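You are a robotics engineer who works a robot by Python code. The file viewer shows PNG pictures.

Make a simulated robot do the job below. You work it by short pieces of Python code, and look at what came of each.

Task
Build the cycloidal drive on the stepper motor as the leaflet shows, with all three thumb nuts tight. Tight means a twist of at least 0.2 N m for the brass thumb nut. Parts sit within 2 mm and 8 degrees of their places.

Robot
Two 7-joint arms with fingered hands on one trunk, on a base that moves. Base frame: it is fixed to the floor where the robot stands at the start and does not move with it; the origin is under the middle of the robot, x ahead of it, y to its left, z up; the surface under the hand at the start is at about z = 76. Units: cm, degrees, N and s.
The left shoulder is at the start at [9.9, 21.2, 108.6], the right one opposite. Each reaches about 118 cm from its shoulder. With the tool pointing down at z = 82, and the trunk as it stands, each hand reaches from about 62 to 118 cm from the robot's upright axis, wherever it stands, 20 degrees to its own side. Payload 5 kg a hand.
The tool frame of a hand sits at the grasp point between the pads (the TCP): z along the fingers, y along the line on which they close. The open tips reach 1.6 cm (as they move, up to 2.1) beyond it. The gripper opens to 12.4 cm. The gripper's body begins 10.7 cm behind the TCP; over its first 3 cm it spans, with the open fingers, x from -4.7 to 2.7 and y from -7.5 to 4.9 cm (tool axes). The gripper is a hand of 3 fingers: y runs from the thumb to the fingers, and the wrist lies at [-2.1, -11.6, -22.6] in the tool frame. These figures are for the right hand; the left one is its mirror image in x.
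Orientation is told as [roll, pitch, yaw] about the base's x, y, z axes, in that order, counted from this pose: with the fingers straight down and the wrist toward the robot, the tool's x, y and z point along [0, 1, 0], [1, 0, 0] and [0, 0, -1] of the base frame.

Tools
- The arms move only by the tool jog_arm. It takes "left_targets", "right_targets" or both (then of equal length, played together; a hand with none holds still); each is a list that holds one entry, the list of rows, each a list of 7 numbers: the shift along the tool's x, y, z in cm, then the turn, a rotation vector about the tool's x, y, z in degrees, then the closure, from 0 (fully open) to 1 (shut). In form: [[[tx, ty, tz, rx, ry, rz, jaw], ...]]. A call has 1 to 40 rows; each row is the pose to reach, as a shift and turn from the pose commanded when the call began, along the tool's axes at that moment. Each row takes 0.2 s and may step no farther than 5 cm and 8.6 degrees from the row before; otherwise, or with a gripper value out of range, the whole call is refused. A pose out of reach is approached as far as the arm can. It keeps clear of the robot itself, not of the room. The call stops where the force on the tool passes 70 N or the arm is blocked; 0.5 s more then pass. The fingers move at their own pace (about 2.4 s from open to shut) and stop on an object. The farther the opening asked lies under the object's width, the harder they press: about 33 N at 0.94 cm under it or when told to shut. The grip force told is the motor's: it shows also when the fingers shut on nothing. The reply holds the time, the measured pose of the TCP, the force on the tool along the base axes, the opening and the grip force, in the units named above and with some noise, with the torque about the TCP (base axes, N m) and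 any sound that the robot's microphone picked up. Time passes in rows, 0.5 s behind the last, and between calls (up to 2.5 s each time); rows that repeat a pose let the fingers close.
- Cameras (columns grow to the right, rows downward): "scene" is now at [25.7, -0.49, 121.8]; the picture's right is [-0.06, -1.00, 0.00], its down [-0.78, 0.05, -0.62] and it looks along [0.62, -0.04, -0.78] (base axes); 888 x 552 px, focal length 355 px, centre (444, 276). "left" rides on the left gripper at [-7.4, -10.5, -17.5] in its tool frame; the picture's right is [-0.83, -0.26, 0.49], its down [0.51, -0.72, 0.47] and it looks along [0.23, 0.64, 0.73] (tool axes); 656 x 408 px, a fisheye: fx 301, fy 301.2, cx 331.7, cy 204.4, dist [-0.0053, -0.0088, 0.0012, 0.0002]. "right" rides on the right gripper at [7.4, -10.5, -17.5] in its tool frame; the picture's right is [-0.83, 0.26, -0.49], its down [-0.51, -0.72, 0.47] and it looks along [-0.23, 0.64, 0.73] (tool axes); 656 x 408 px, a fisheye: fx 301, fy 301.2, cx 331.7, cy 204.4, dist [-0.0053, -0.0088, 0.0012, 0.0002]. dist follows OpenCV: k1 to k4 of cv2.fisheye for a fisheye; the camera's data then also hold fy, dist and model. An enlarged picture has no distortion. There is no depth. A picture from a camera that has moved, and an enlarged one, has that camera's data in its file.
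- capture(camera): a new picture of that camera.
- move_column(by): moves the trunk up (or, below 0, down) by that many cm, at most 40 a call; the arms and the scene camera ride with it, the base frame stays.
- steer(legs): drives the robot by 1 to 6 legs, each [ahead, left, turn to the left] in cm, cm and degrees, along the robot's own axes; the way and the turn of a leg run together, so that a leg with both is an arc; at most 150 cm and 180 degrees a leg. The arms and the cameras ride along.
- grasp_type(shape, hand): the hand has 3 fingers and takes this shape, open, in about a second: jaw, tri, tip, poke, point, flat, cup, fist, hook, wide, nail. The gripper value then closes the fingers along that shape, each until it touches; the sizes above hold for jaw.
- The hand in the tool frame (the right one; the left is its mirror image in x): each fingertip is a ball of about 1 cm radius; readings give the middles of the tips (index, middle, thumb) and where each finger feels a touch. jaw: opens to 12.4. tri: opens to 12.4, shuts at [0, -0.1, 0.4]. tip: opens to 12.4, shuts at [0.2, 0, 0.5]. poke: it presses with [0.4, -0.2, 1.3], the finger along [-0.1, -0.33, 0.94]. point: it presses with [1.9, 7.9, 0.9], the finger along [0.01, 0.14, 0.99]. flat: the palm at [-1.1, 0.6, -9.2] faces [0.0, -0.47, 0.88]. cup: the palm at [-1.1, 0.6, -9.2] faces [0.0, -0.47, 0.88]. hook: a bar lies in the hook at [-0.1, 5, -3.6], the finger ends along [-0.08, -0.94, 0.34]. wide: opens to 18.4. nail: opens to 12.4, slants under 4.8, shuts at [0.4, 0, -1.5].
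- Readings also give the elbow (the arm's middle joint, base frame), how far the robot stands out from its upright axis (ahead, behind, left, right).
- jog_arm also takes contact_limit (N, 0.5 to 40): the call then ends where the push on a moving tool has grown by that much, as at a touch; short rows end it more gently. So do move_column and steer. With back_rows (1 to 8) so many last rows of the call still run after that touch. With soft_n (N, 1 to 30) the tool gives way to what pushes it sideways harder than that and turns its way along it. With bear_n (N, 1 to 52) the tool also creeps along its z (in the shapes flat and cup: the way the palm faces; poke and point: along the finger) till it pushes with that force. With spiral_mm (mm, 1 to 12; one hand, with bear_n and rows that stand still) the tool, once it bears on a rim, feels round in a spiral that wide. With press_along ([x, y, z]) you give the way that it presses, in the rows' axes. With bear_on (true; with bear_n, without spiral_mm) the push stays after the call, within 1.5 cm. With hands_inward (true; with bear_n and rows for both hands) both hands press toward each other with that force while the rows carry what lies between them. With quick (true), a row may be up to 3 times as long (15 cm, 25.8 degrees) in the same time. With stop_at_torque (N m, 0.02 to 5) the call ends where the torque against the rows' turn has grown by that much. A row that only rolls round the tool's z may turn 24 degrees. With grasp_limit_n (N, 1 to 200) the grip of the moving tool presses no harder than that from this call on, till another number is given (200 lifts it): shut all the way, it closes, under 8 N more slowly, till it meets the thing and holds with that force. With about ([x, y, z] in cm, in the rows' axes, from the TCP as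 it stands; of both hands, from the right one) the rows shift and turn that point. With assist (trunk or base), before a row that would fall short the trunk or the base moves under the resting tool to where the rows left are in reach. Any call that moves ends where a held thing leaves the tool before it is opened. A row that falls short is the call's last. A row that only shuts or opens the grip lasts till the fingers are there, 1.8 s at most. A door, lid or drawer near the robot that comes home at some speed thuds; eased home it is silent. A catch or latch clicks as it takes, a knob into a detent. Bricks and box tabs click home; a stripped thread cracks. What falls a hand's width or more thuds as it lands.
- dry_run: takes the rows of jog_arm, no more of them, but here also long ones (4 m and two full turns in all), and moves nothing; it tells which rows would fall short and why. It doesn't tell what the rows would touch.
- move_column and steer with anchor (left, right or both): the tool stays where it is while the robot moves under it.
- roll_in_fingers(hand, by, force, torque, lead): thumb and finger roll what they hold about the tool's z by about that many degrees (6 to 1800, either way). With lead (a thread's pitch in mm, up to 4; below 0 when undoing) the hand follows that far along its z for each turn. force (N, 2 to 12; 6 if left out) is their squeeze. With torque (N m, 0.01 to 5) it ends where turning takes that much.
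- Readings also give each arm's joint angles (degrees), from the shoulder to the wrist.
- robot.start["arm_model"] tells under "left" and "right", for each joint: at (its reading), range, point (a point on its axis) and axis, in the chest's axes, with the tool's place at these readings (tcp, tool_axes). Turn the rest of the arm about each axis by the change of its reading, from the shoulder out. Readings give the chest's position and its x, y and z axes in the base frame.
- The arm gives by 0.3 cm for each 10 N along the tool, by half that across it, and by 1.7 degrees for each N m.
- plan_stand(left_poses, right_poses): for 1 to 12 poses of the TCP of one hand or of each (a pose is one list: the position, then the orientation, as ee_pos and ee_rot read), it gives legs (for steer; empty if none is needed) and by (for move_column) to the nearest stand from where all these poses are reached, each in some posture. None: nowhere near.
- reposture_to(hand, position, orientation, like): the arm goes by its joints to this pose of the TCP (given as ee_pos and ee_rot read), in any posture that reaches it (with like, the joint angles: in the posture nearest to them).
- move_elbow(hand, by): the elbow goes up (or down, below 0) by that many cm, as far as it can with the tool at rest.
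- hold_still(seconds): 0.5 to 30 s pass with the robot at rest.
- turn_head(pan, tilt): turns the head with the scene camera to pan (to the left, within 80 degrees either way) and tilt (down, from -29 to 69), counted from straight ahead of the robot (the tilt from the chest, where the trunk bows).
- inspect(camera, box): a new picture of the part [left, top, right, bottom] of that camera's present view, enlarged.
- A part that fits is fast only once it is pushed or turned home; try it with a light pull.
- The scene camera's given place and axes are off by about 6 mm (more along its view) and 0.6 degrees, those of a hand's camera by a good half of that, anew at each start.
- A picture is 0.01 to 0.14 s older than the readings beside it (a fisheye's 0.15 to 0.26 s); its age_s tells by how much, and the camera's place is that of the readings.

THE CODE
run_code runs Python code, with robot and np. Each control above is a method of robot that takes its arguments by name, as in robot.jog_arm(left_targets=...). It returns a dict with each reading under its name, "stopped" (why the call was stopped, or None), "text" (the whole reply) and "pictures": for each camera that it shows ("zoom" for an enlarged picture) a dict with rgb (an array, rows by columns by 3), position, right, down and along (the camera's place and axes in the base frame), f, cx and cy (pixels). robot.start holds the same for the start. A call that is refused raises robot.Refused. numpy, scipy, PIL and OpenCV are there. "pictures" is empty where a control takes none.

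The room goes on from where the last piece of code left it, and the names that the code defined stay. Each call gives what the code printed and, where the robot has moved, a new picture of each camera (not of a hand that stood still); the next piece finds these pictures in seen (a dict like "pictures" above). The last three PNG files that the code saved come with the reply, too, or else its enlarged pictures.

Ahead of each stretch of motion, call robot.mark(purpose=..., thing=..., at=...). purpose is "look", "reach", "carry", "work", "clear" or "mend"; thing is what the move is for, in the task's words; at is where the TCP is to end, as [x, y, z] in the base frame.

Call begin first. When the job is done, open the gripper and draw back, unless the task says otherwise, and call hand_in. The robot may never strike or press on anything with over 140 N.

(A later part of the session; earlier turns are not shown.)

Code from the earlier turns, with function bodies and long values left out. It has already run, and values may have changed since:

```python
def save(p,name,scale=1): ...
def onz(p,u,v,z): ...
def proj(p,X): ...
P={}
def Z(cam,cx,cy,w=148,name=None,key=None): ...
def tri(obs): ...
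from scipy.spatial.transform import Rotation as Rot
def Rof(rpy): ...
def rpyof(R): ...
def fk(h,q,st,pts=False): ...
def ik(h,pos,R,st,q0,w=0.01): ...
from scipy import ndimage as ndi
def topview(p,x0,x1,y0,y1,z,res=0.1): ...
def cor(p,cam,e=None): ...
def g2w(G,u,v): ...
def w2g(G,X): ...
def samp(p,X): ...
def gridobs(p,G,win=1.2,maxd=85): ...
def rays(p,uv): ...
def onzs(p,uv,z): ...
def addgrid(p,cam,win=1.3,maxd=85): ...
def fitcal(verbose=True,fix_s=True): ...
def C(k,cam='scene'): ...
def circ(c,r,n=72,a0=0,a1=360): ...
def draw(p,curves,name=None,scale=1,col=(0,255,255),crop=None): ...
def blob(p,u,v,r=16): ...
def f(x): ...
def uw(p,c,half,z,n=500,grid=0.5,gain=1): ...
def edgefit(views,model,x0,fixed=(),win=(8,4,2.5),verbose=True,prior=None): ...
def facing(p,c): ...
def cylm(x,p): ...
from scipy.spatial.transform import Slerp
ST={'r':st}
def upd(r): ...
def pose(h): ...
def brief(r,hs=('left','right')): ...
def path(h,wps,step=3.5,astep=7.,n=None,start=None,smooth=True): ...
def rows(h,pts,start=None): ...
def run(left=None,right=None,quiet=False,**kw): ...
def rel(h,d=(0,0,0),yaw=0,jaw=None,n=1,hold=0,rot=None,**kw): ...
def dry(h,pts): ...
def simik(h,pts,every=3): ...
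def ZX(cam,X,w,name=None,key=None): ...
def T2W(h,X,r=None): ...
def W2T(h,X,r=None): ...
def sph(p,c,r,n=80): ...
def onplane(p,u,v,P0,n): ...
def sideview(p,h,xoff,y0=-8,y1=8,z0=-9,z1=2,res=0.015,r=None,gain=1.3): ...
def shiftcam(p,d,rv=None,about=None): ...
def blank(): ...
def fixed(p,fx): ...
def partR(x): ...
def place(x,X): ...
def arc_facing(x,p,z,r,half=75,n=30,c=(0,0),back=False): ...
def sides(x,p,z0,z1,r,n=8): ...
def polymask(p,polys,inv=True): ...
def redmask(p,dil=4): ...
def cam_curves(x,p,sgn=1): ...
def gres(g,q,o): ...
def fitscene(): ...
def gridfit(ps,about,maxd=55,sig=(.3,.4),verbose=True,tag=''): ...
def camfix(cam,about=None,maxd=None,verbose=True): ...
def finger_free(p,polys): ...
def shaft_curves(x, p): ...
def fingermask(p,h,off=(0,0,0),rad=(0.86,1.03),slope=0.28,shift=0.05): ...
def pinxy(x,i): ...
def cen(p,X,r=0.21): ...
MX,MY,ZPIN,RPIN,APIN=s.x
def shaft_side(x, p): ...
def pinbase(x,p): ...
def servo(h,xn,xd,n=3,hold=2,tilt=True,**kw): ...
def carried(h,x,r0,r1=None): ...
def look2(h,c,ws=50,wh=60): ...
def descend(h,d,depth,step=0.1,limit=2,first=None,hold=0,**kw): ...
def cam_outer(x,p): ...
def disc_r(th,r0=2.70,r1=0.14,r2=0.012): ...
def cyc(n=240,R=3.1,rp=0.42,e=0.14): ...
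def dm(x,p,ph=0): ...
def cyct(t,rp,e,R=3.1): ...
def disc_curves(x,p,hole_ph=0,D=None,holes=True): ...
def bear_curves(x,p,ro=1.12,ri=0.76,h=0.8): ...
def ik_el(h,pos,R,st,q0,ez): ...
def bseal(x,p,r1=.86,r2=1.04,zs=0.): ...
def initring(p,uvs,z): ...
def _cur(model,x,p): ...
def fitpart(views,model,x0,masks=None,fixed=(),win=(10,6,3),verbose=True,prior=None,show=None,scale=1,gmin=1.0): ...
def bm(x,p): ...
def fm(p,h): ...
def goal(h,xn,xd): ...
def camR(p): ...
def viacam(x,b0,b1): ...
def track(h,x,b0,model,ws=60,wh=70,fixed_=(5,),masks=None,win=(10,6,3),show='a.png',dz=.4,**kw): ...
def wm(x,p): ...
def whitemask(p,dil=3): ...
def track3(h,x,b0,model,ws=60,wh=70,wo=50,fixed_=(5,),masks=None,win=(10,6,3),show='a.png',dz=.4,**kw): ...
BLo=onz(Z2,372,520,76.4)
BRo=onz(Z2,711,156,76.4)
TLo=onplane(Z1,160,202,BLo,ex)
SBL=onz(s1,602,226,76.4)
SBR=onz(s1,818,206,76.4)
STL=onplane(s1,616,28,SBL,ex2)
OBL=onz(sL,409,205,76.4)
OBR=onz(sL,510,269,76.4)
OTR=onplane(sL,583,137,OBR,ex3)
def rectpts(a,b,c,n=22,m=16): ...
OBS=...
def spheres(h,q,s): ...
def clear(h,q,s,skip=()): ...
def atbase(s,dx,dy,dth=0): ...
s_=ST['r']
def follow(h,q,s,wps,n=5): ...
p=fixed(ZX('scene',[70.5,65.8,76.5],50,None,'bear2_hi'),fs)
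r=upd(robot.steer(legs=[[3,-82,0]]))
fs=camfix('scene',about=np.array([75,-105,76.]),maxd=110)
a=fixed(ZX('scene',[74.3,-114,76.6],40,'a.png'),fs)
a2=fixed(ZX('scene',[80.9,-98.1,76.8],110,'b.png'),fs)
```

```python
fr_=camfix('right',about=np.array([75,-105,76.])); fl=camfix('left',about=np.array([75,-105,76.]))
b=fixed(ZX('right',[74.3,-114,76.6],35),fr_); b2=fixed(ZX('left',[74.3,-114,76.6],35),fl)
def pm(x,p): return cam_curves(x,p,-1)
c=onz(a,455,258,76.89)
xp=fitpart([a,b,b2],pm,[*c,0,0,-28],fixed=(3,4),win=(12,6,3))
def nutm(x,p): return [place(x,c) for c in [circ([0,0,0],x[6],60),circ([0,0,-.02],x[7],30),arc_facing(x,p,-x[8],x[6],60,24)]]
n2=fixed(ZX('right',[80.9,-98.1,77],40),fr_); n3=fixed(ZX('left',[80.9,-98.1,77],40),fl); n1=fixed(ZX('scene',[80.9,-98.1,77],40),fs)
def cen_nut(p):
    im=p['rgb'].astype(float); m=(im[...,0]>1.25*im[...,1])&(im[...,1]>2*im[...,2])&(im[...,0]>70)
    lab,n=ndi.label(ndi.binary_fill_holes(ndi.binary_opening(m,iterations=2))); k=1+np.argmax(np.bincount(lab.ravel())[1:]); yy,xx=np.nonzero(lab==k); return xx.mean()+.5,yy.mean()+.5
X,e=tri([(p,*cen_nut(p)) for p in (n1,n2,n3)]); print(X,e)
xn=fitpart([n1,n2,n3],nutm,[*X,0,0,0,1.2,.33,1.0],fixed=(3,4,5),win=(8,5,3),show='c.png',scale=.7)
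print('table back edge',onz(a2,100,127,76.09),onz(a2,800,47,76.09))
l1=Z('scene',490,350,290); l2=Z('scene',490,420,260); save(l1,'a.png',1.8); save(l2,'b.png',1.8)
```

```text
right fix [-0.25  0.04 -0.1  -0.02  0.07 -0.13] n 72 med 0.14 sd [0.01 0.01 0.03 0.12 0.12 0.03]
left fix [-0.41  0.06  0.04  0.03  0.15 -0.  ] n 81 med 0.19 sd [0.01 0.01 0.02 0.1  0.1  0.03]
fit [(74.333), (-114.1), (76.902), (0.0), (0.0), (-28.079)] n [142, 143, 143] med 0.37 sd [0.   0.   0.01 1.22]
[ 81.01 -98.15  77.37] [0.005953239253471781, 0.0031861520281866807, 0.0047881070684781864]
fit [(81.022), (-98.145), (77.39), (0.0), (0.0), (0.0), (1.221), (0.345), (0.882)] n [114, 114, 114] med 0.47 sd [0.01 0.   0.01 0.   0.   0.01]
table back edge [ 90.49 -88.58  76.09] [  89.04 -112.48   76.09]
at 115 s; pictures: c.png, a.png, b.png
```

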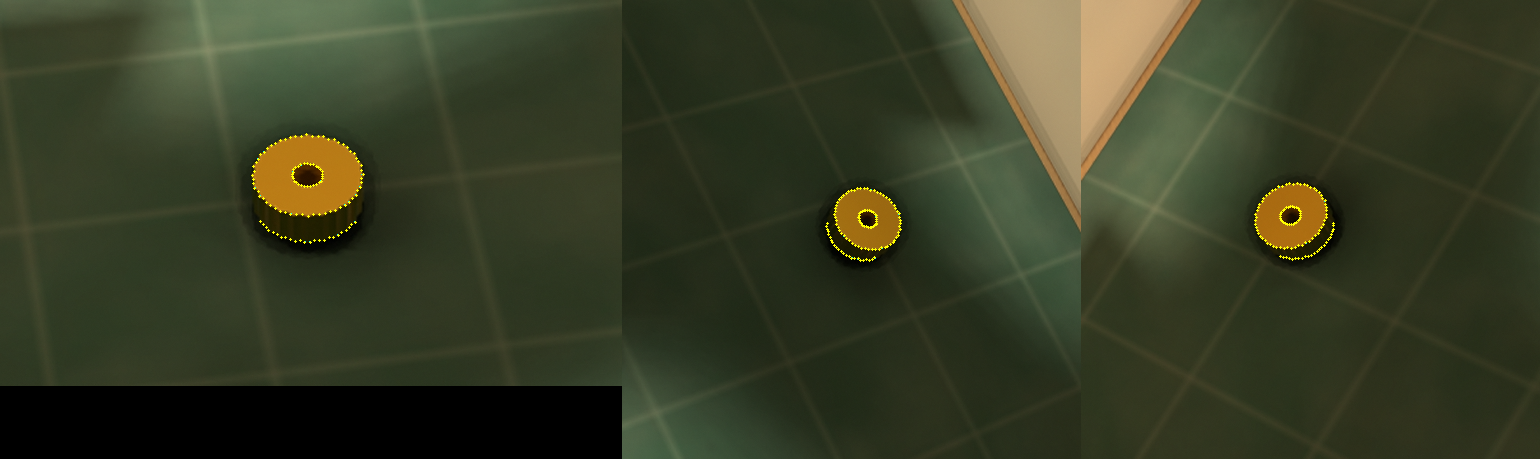

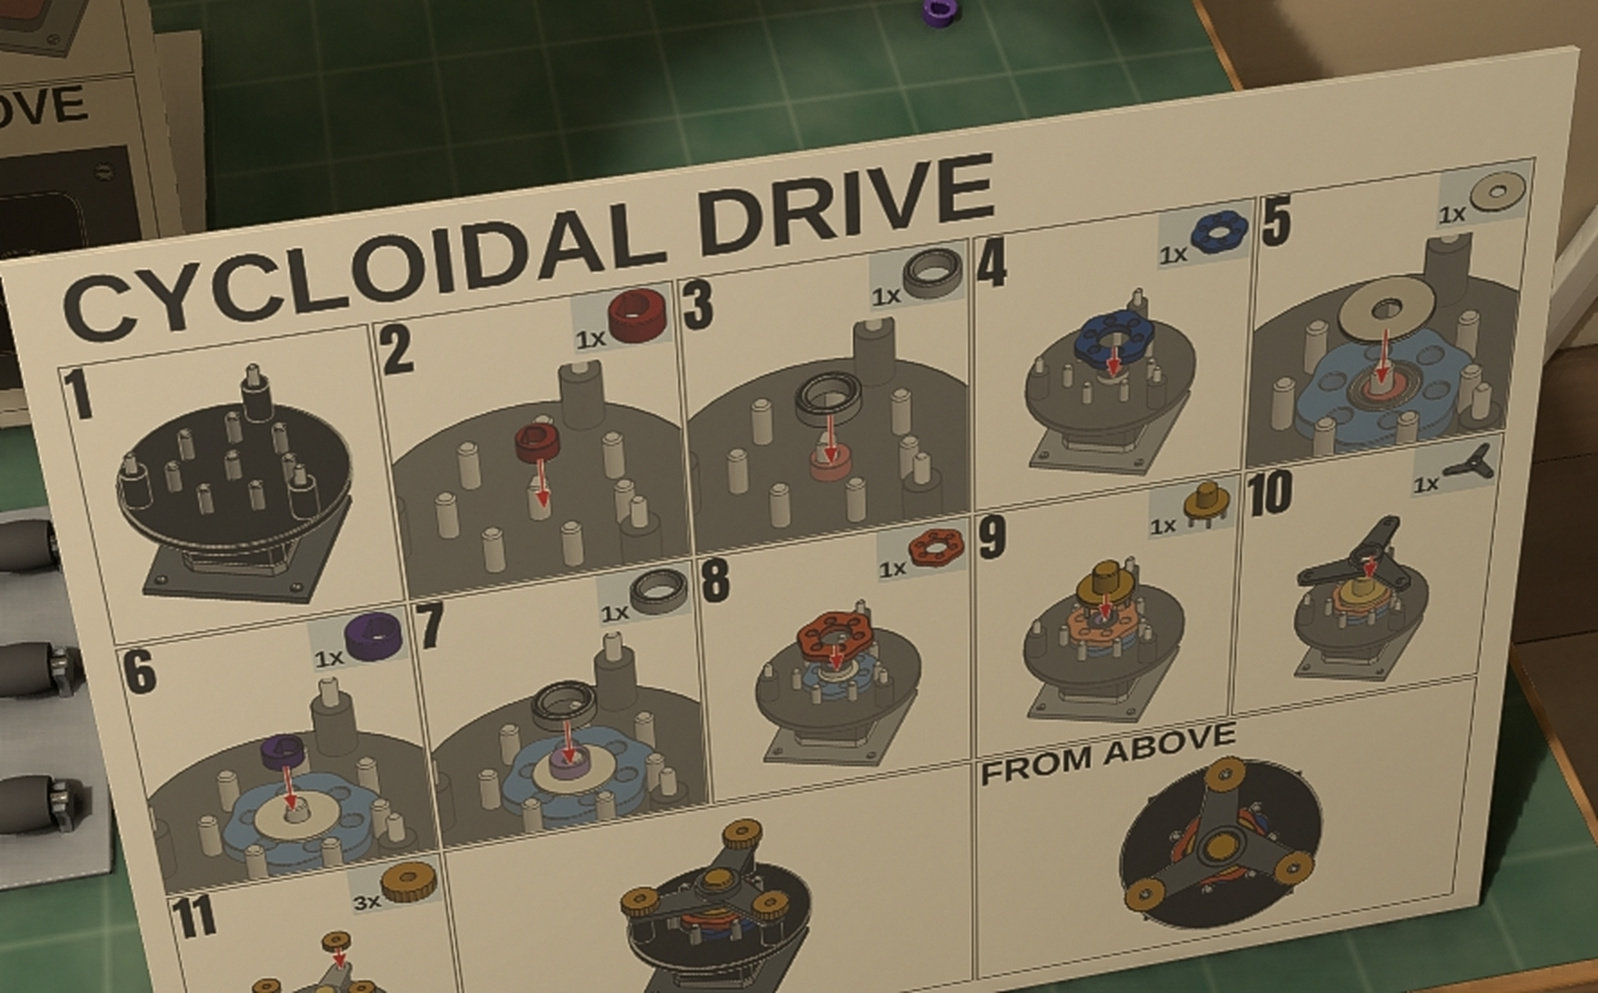

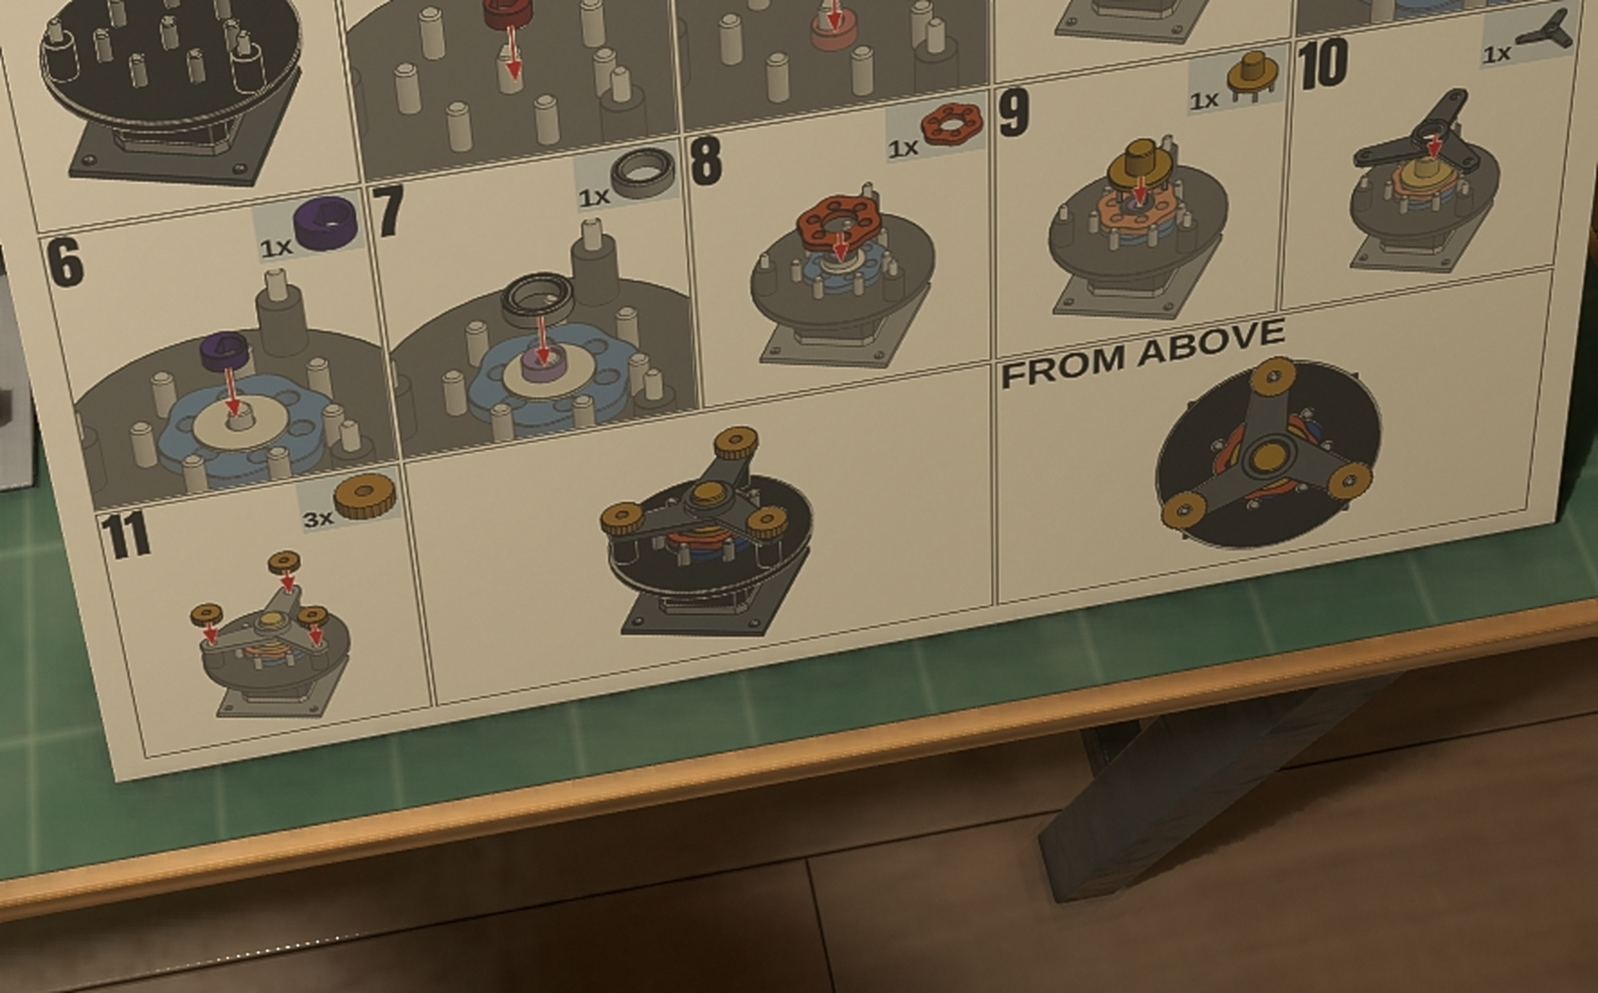

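```python
s_=ST['r']; p,R=pose('left')
for ez in (130,138,145):
    q=np.array(s_['left_joint angles'])
    for z in np.linspace(118,ez,4): q,e=ik_el('left',p,R,s_,q,z)
    print('start',q.round(0),fk('left',q,s_,True)[2][3].round(0))
    for yaw in (0,15):
        q2,c,e=follow('left',q,s_,[([78,-97,108],yaw),([81,-97.7,90],yaw),([81,-97.7,76],yaw)]); print('  ',yaw,q2.round(0),e,fk('left',q2,s_,True)[2][3].round(0),c,clear('left',q2,s_))
q=np.array(s_['right_joint angles'])
q2,c,e=follow('right',q,s_,[([71,-127,111],0)]); print(q2.round(0),e,fk('right',q2,s_,True)[2][3].round(0),c)
q3,c,e=follow('right',q2,s_,[([74.3,-114.5,100],-15),([74.3,-114.5,75.6],-15)]); print(q3.round(0),e,fk('right',q3,s_,True)[2][3].round(0),c)
```

```text
start [113.  45. -84. 122.  68. -68.  45.] [ 45. -31. 130.]
   0 [  93.   11. -100.   79.   34.  -66.   87.] 0.0 [ 54. -57. 112.] (3.3, 'hand-wall') (3.3, 'hand-wall')
   15 [  93.    8. -101.   76.   36.  -75.   99.] 0.0 [ 54. -60. 113.] (2.9, 'fore-cyc') (2.9, 'fore-cyc')
start [ 127.   45. -100.  122.   72.  -58.   50.] [ 44. -31. 138.]
   0 [ 101.    9. -113.   79.   41.  -60.   95.] 0.0 [ 56. -59. 119.] (3.3, 'hand-wall') (3.3, 'hand-wall')
   15 [ 102.    5. -114.   77.   45.  -69.  107.] 0.0 [ 56. -62. 119.] (3.7, 'hand-wall') (3.7, 'hand-wall')
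start [ 139.   42. -115.  122.   74.  -48.   53.] [ 43. -33. 145.]
   0 [ 108.    5. -124.   79.   47.  -55.  102.] 0.0 [ 57. -61. 124.] (3.3, 'hand-wall') (3.3, 'hand-wall')
   15 [ 108.    1. -125.   77.   52.  -63.  113.] 0.0 [ 57. -65. 124.] (3.7, 'hand-wall') (3.7, 'hand-wall')
[ -5. 113.  20. 114.  79. -44.  46.] 0.0 [  21. -148.  145.] (11.4, 'hand-wall')
[-60. 135.  37. 104.  29. -46. 114.] 0.0 [  44. -137.  131.] (2.5, 'fore-cyc')
at 115 s; pictures: none, as the robot has not moved
```

```python
robot.mark(purpose='reach',thing='far thumb nut',at=[81.1,-97.7,75.7])
r=upd(robot.move_elbow(hand='left',by=26)); print(r['left_elbow'],r['left_joint angles'])
Rl=Rof([0,0,4]); tl=xn[:3]+0.35*Rl[:,0]+0.1*Rl[:,1]
Lp=path('left',[([77,-96,109],Rl,0.72),([tl[0]-1.5,tl[1],98],Rl,0.72),([tl[0]-1.2,tl[1],90],Rl,0.72)],step=3.5)
Rp=path('right',[([71,-127,111],[0,0,5],0.79)],n=6)
r=run(left=Lp,right=Rp)
print(clear('left',r['left_joint angles'],r),follow('left',np.array(r['left_joint angles']),r,[([tl[0],tl[1],75.7],4)]))
```

```text
[44.04, -32.0, 140.79] [132.3, 43.5, -106.4, 121.4, 72.8, -54.0, 50.9]
t 121.0 stopped: None
left pos [79.93, -97.76, 89.78] rot [0.4, -0.2, 3.7] F [0.2, -0.3, -0.5] T [-0.02, 0.0, 0.0] w 3.63 g 0.1
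   tips [[-0.4, 2.74, -1.41], [1.3, -0.44, -5.67], [-0.29, -2.86, -1.59]] q [114.5, 9.8, -114.0, 89.2, 52.3, -67.2, 98.6] elbow [56.61, -57.62, 129.81]
right pos [70.97, -126.9, 110.85] rot [0.1, -0.3, 5.1] F [0.2, -0.5, -0.2] T [-0.04, -0.02, 0.0] w 2.69 g 0.1
   tips [[0.44, 2.25, -1.51], [-1.28, -0.47, -5.68], [0.23, -2.46, -1.73]] q [-5.6, 112.9, 19.7, 112.9, 82.6, -41.1, 37.8] elbow [20.46, -148.32, 145.19]
   left joints allow a turn about the tool's z of : [50.0, -120.0]
   right joints allow a turn about the tool's z of : [150.0, -190.0]
(4.3, 'hand-wall') (array([ 103.91,    5.9 , -118.43,   78.03,   44.35,  -59.91,  101.36]), (3.3, 'hand-wall'), np.float64(0.0))
at 121 s; pictures: scene, right, left
```

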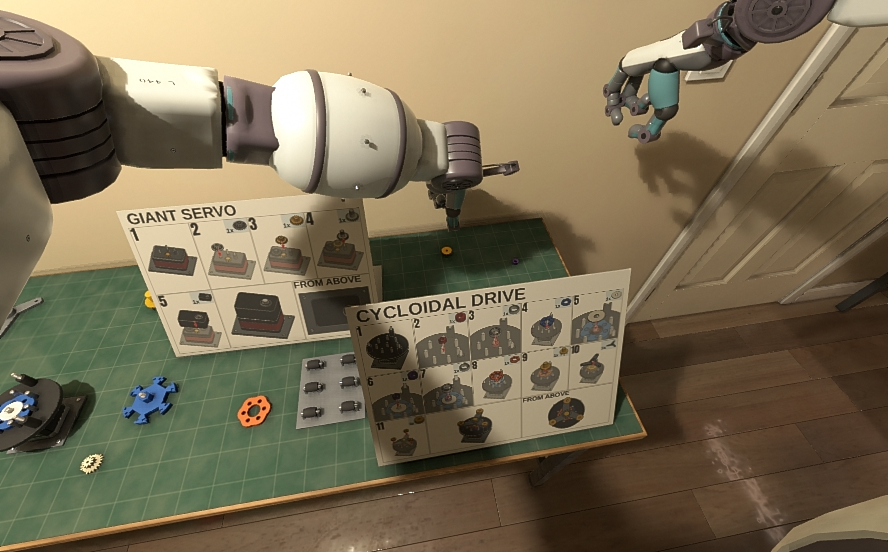

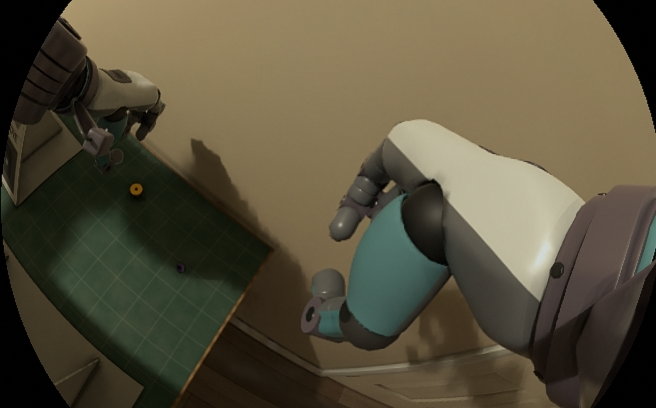

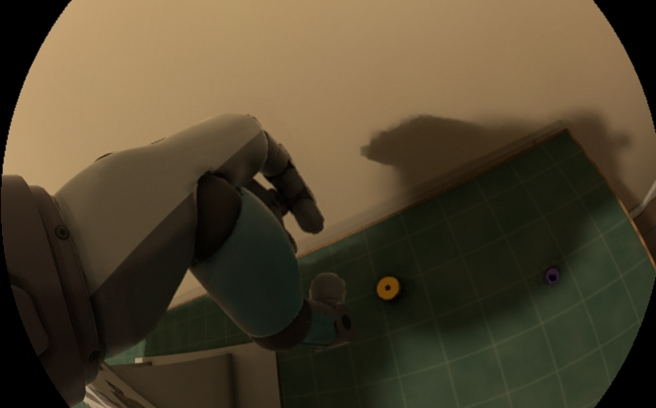

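```python
Lp=path('left',[([tl[0],tl[1],81],Rl,0.72),([tl[0],tl[1],78],Rl,0.72)],step=3); Lp+=[Lp[-1]]
r=run(left=Lp)
print(W2T('left',xn[:3]),clear('left',r['left_joint angles'],r))
p,R=pose('left'); e=W2T('left',xn[:3])-[-0.35,-0.1,0]; d=R[:,0]*e[0]+R[:,1]*e[1]
dz=p[2]-75.85
r=run(left=[(p+d+[0,0,-z],R,0.72) for z in (0.4,1.0,1.6,dz-.2,dz,dz)],contact_limit=3)
print(W2T('left',xn[:3]))
b=ZX('left',xn[:3],100); save(np.clip(b['rgb']*1.8,0,255).astype(np.uint8),'a.png')
b=ZX('right',xn[:3],70); save(np.clip(b['rgb']*1.8,0,255).astype(np.uint8),'b.png')
```

```text
t 122.7 stopped: None
left pos [80.81, -97.74, 78.22] rot [0.0, -0.1, 4.3] F [-0.4, -0.4, -0.5] T [0.0, 0.03, -0.02] w 3.63 g 0.1
   tips [[-0.4, 2.74, -1.41], [1.3, -0.44, -5.67], [-0.29, -2.86, -1.59]] q [106.6, 6.6, -118.3, 80.7, 46.0, -61.2, 101.7] elbow [56.2, -59.83, 122.64]
   left joints allow a turn about the tool's z of : [50.0, -100.0]
[-0.42  0.18  0.83] (3.5, 'hand-wall')
t 124.1 stopped: None
left pos [81.08, -97.85, 75.69] rot [-0.1, -0.1, 4.3] F [-0.4, -0.3, -0.1] T [-0.01, 0.0, -0.02] w 3.63 g 0.1
   tips [[-0.4, 2.74, -1.41], [1.3, -0.44, -5.67], [-0.29, -2.86, -1.59]] q [102.6, 6.7, -115.8, 77.9, 43.1, -61.3, 99.8] elbow [55.74, -59.95, 119.53]
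   left joints allow a turn about the tool's z of : [50.0, -90.0]
[-0.29 -0.08 -1.7 ]
at 124 s; pictures: scene, left, a.png, b.png
```

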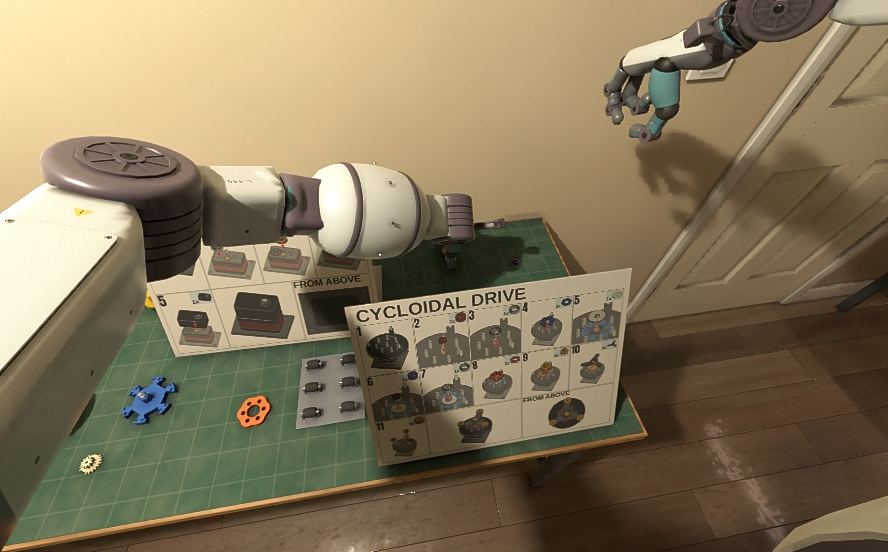

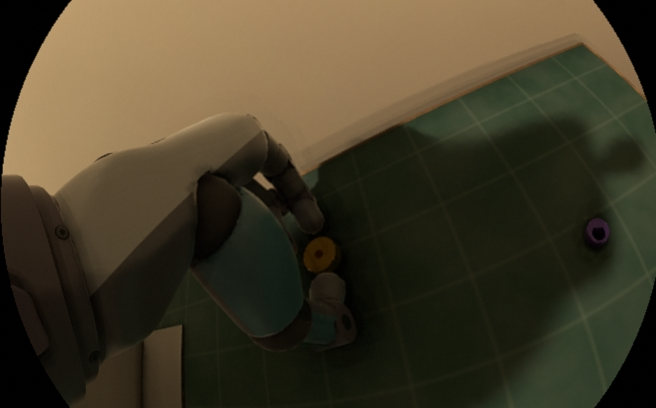

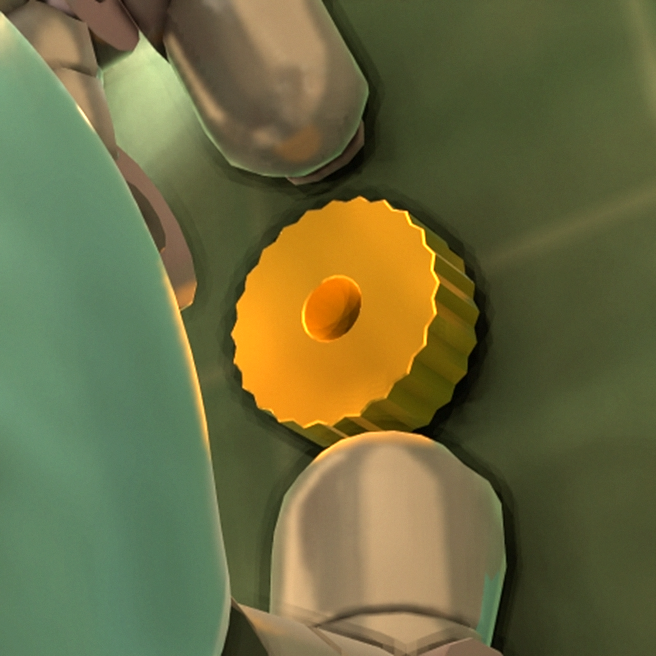

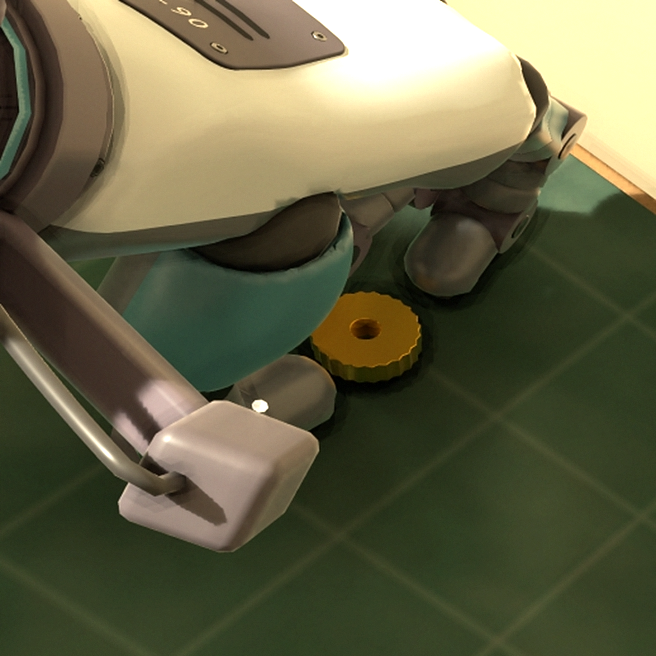

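```python
r=rel('left',jaw=1.0,n=1,hold=1,grasp_limit_n=9)
fl=camfix('left',verbose=False); b3=fixed(ZX('left',xp[:3]-[0,0,.4],45),fl)
xp=fitpart([b3,b2],pm,xp,fixed=(3,4),win=(8,4,3),show='b.png')
robot.mark(purpose='carry',thing='far thumb nut',at=[68,-83,112])
p,R=pose('left')
Lp=path('left',[(p+[0,0,1],None)],n=1)+path('left',[(p+[-0.7,0,5],None),([78.5,-97,100],None),([76,-94,111],None),([68,-82,112],[0,0,-30])],step=3.5,start=(p+[0,0,1],R))
r=run(left=Lp)
print(clear('left',r['left_joint angles'],r))
b=Z('left',325,255,100,'a.png')
```

```text
t 125.8 stopped: None
left pos [81.07, -97.86, 75.68] rot [-0.1, -0.1, 4.3] F [0.4, 0.1, -0.5] T [0.02, -0.03, 0.0] w 1.88 g 8.8
   tips [[-0.53, 1.73, -1.5], [1.31, -0.45, -6.54], [-0.32, -2.28, -1.72]] q [102.6, 6.7, -115.8, 77.9, 43.1, -61.3, 99.9] elbow [55.74, -59.95, 119.53]
   left_mean force : [0.31, 0.03, 0.16]
   left_touch : [[-0.37, 0.97, -1.47], None, [-0.35, -1.41, -1.47]]
   right_mean force : [0.07, -0.06, -0.04]
   left joints allow a turn about the tool's z of : [50.0, -90.0]
fit [(74.333), (-114.08), (76.951), (0.0), (0.0), (-29.279)] n [144, 143] med 0.43 sd [0.   0.01 0.01 0.87]
t 130.3 stopped: None
left pos [68.53, -82.0, 112.57] rot [-0.2, 0.0, -30.0] F [0.9, 0.1, 1.8] T [0.12, 0.06, -0.01] w 1.84 g 9.4
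   tips [[-0.53, 1.73, -1.5], [1.2, -0.34, -7.06], [-0.32, -2.28, -1.72]] q [127.9, 42.6, -101.4, 119.6, 70.4, -59.5, 55.2] elbow [45.08, -32.67, 139.18]
   left_touch : [[-0.42, 0.97, -1.45], None, [-0.35, -1.45, -1.54]]
   left joints allow a turn about the tool's z of : [210.0, -150.0]
(16.4, 'hand-wall')
at 130 s; pictures: scene, right, left, b.png, a.png
```

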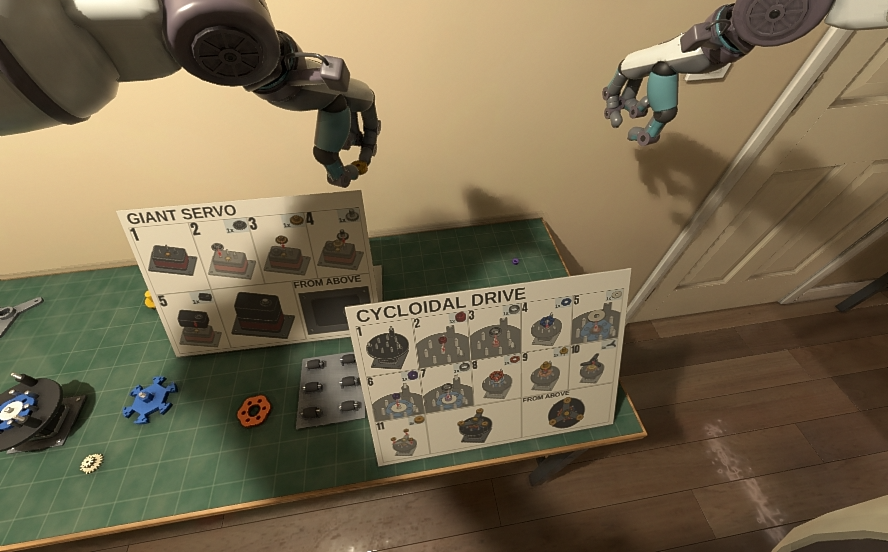

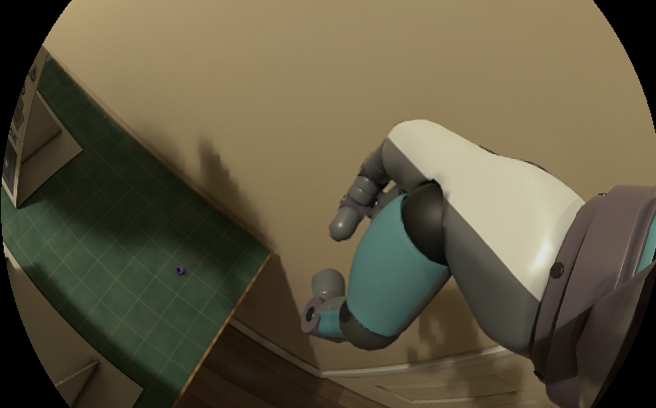

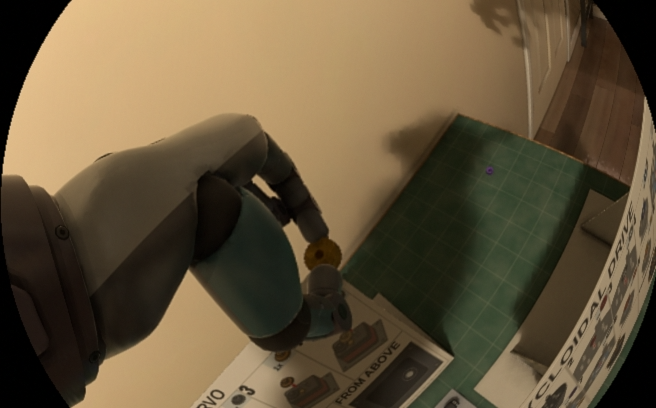

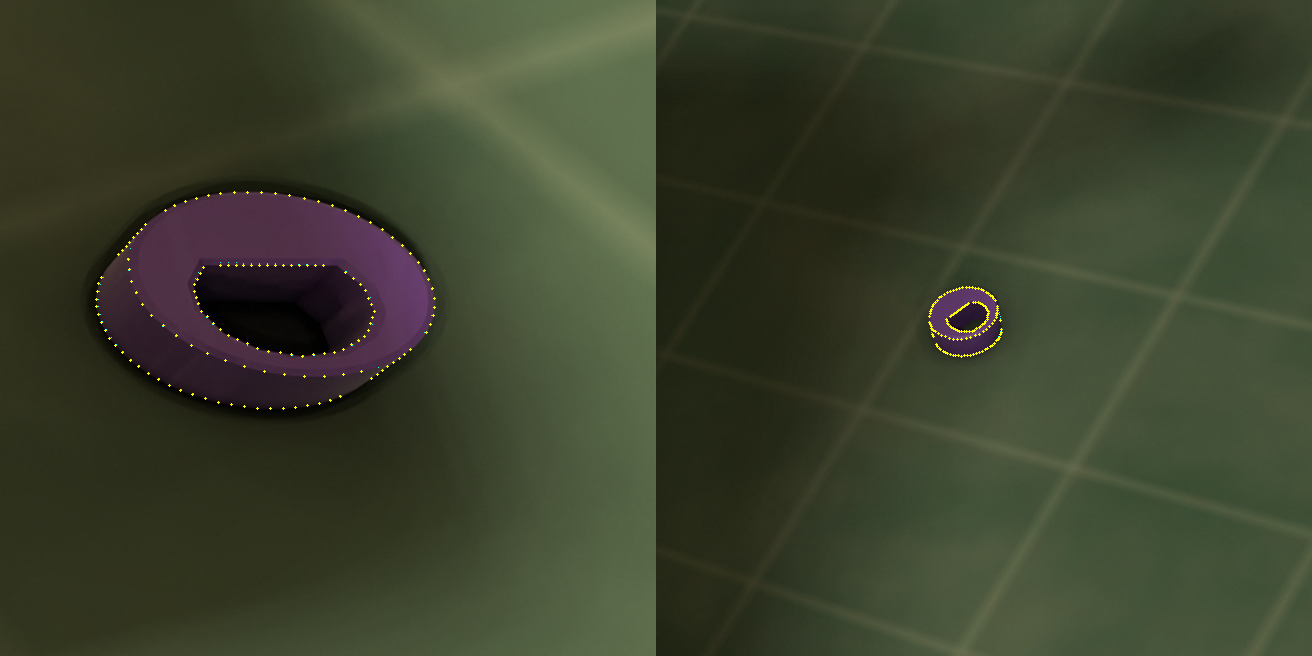

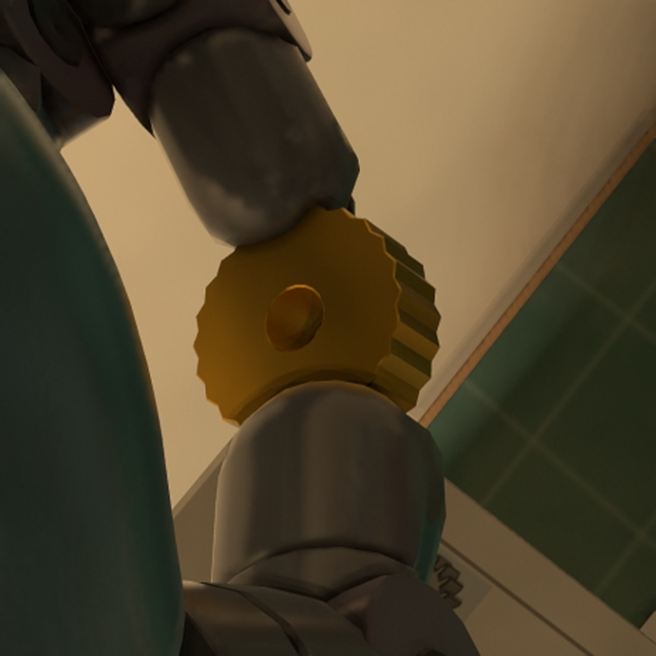

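```python
robot.mark(purpose='reach',thing='purple cam',at=[74.3,-114.5,75.6])
Rr=Rof([0,0,-15]); tr=xp[:3]-0.42*Rr[:,0]+0.05*Rr[:,1]
Rp=path('right',[([tr[0]+1,tr[1]-2,102],[0,0,-10]),([tr[0],tr[1],88],Rr)],step=3.5)
r=run(right=Rp)
q=np.array(r['right_joint angles']); print(clear('right',q,r),follow('right',q,r,[([tr[0],tr[1],75.6],-15)]))
dry('right',path('right',[([tr[0],tr[1],75.5],Rr)]))
```

```text
t 132.8 stopped: None
right pos [73.88, -114.94, 87.66] rot [-0.2, 0.3, -15.0] F [0.6, 0.6, -0.3] T [0.0, -0.01, -0.01] w 2.69 g 0.0
   tips [[0.44, 2.25, -1.51], [-1.28, -0.47, -5.68], [0.23, -2.46, -1.73]] q [-45.5, 131.7, 33.7, 111.7, 40.9, -47.4, 105.0] elbow [40.51, -139.05, 139.23]
   left_touch : [[-0.42, 0.98, -1.3], None, [-0.47, -1.34, -1.61]]
   right joints allow a turn about the tool's z of : [110.0, -360.0]
(9.4, 'fore-cyc') (array([-60.87, 135.36,  37.02, 102.99,  28.87, -45.23, 114.51]), (2.5, 'fore-cyc'), np.float64(0.0))
every row is in reach
right fingertips at the last pose, as now bent (base frame): [[76.6, -114.5, 77.1], [73.6, -115.4, 81.3], [72.1, -113.3, 77.3]]
at 133 s; pictures: scene, right, left
```

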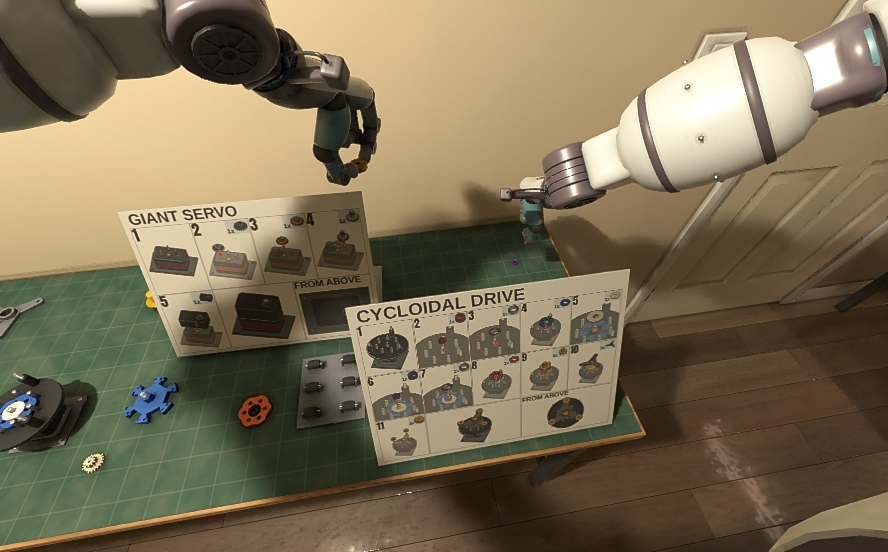

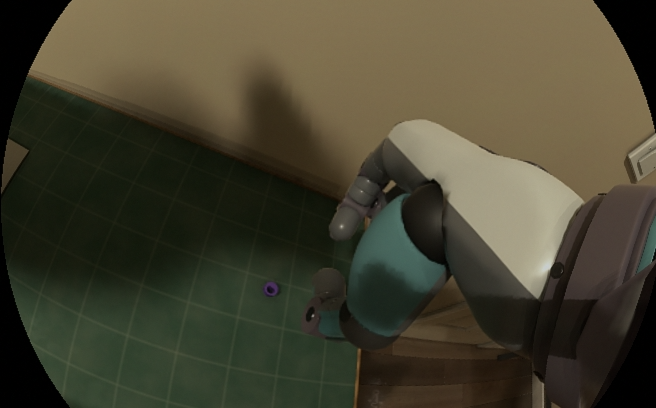

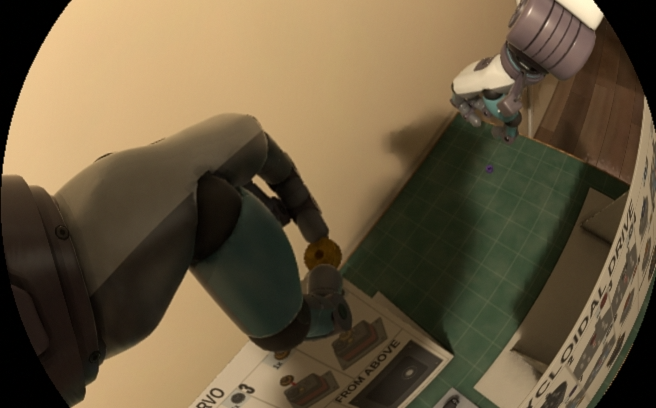

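```python
s2=cor(seen['scene'],'scene'); print(proj(s2,[TLo,TLo+BRo-BLo]))
Rp=path('right',[([tr[0],tr[1],77.4],Rr)],step=3); Rp+=[Rp[-1]]*2
r=run(right=Rp)
q=np.array(r['right_joint angles']); print(clear('right',q,r),follow('right',q,r,[([tr[0],tr[1],75.6],-15)],2))
fx=camfix('right'); print(W2T('right',xp[:3]),W2T('right',xp[:3]-fx[0][:3]))
b=fixed(ZX('right',xp[:3]+[0,0,.5],100),fx); save(np.clip(b['rgb']*1.6,0,255).astype(np.uint8),'a.png')
```

```text
[[347.55 308.8 ]
 [632.77 270.41]]
t 134.2 stopped: None
right pos [74.29, -114.4, 77.71] rot [-0.2, 0.4, -14.9] F [0.4, 0.1, 0.9] T [-0.03, -0.02, 0.02] w 2.69 g 0.0
   tips [[0.44, 2.25, -1.51], [-1.28, -0.47, -5.68], [0.23, -2.46, -1.73]] q [-58.3, 135.0, 36.6, 104.4, 31.7, -45.6, 112.3] elbow [44.01, -137.11, 132.58]
   left_mean force : [0.63, 0.29, -0.35]
   left_touch : [[-0.36, 1.03, -1.41], None, [-0.39, -1.38, -1.55]]
   right_mean force : [0.12, -0.13, -0.22]
   right joints allow a turn about the tool's z of : [80.0, -150.0]
(3.8, 'fore-cyc') (array([-61.02, 135.2 ,  37.28, 102.98,  28.89, -45.31, 114.27]), (2.5, 'fore-cyc'), np.float64(0.0))
right fix [-0.11  0.09 -0.13  0.03  0.24 -0.15] n 48 med 0.29 sd [0.   0.   0.01 0.03 0.03 0.01]
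[ 0.32 -0.04  0.76] [0.26 0.09 0.63]
at 134 s; pictures: scene, right, a.png
```

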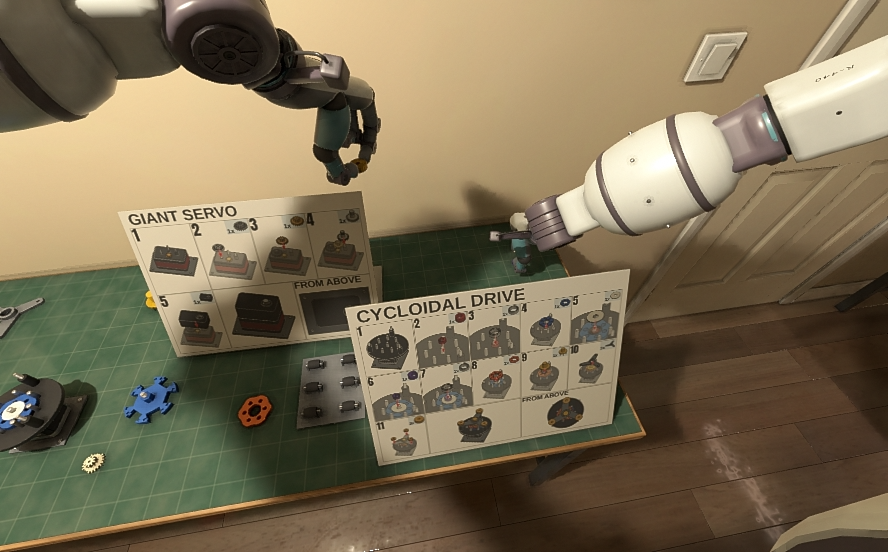

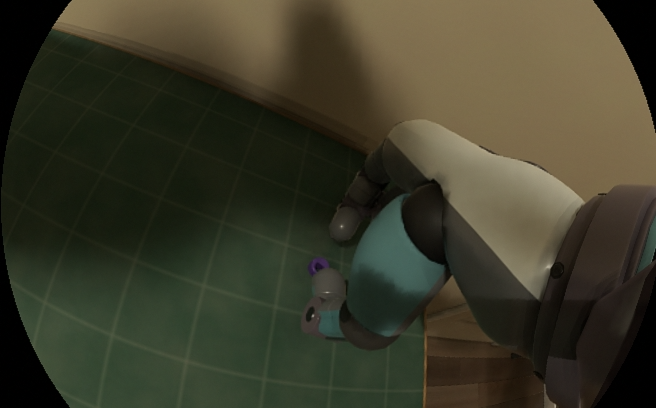

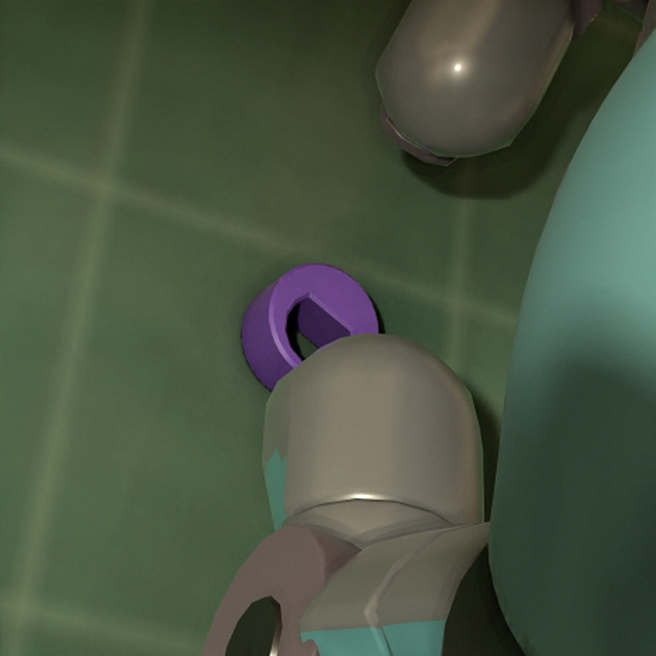

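```python
p,R=pose('right'); d=-0.11*R[:,0]+0.17*R[:,1]
descend('right',d,2.6,0.15,2,first=[0.6,1.2,1.6,1.85])
print(W2T('right',xp[:3]))
p,R=pose('right'); up=np.array([0,0,0.2])
r=run(right=[(p+up,R,0.79),(p+up,R,1.0),(p+up,R,1.0)],grasp_limit_n=6)
robot.mark(purpose='carry',thing='purple cam',at=[66,-116,111])
r=rel('right',(0,0,1.6),n=2,hold=2)
def purmask(p,dil=4):
    im=p['rgb'].astype(float); m=(im[...,2]>1.2*im[...,1])&(im[...,0]>1.15*im[...,1])
    return ndi.binary_dilation(ndi.binary_opening(m,iterations=1),iterations=dil)
fx=camfix('right'); fl=camfix('left',about=xp[:3],verbose=False); c=T2W('right',[0.4,-0.1,-1.0])+fx[0][:3]
b=fixed(ZX('right',c-[0,0,.3],55),fx); b2=fixed(ZX('left',c-[0,0,.3],30),fl)
xp2=fitpart([b,b2],pm,[*c,0,0,-29],[purmask(b)&fm(b,'right'),purmask(b2)],win=(18,10,6,3),show='a.png')
```

```text
t 136.4 stopped: stopped in row 8 (right hand): the force on the tool changed by as much as was asked; the commanded pose now lies on the row's line, as far along as the tool got
right pos [74.53, -114.49, 75.49] rot [-0.2, 0.3, -15.1] F [-0.8, -1.1, 2.6] T [0.02, -0.02, -0.02] w 2.64 g 0.0
   tips [[0.48, 2.3, -1.48], [-1.28, -0.47, -5.68], [0.23, -2.46, -1.73]] q [-61.0, 135.6, 37.3, 102.5, 29.7, -45.1, 113.7] elbow [44.46, -136.62, 131.12]
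   left_touch : [[-0.39, 1.03, -1.41], None, [-0.37, -1.49, -1.51]]
   right_touch : [[1.03, 1.72, -0.33], None, None]
   right joints allow a turn about the tool's z of : [60.0, -130.0]
   stopped in row 8 (right hand) : the force on the tool changed by as much as was asked; the commanded pose now lies on the row's line, as far along as the tool got
[ 0.34 -0.3  -1.46]
t 138.4 stopped: None
right pos [74.43, -114.43, 75.6] rot [-0.3, 0.4, -14.9] F [-0.2, -0.1, 2.7] T [-0.04, -0.02, 0.02] w 0.73 g 5.0
   tips [[0.68, 1.21, -1.36], [-1.31, -0.42, -6.51], [0.27, -1.7, -1.75]] q [-60.8, 135.5, 37.2, 102.8, 29.9, -45.2, 113.5] elbow [44.53, -136.74, 131.03]
   left_mean force : [0.01, -0.24, -0.36]
   left_touch : [[-0.54, 0.97, -1.38], None, [-0.56, -1.35, -1.48]]
   right_mean force : [-0.03, -0.07, 1.49]
   right_touch : [[0.3, 0.43, -0.68], None, [0.2, -1.07, -0.95]]
   right joints allow a turn about the tool's z of : [60.0, -130.0]
t 139.3 stopped: None
right pos [74.53, -114.27, 77.19] rot [-0.2, 0.3, -15.0] F [-0.3, -0.5, 0.4] T [-0.03, -0.03, 0.0] w 0.65 g 2.5
   tips [[0.66, 1.06, -1.43], [-1.28, -0.35, -6.63], [0.34, -1.72, -1.73]] q [-59.0, 135.1, 37.0, 104.0, 31.3, -45.6, 112.5] elbow [43.8, -136.87, 132.17]
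   left_mean force : [0.13, 0.27, -0.09]
   left_touch : [[-0.45, 0.96, -1.44], None, [-0.45, -1.34, -1.48]]
   right_mean force : [-0.32, -0.15, 0.53]
   right_touch : [[0.27, 0.4, -0.68], None, [0.24, -0.97, -0.76]]
   right joints allow a turn about the tool's z of : [70.0, -140.0]
right fix [-0.01  0.07 -0.   -0.05  0.02 -0.12] n 55 med 0.23 sd [0.   0.   0.01 0.03 0.03 0.01]
fit [(74.239), (-113.561), (78.782), (-10.537), (31.161), (-101.771)] n [10, 65] med 0.7 sd [0.03 0.03 0.06 0.68 1.09 5.22]
at 139 s; pictures: scene, right, a.png
```

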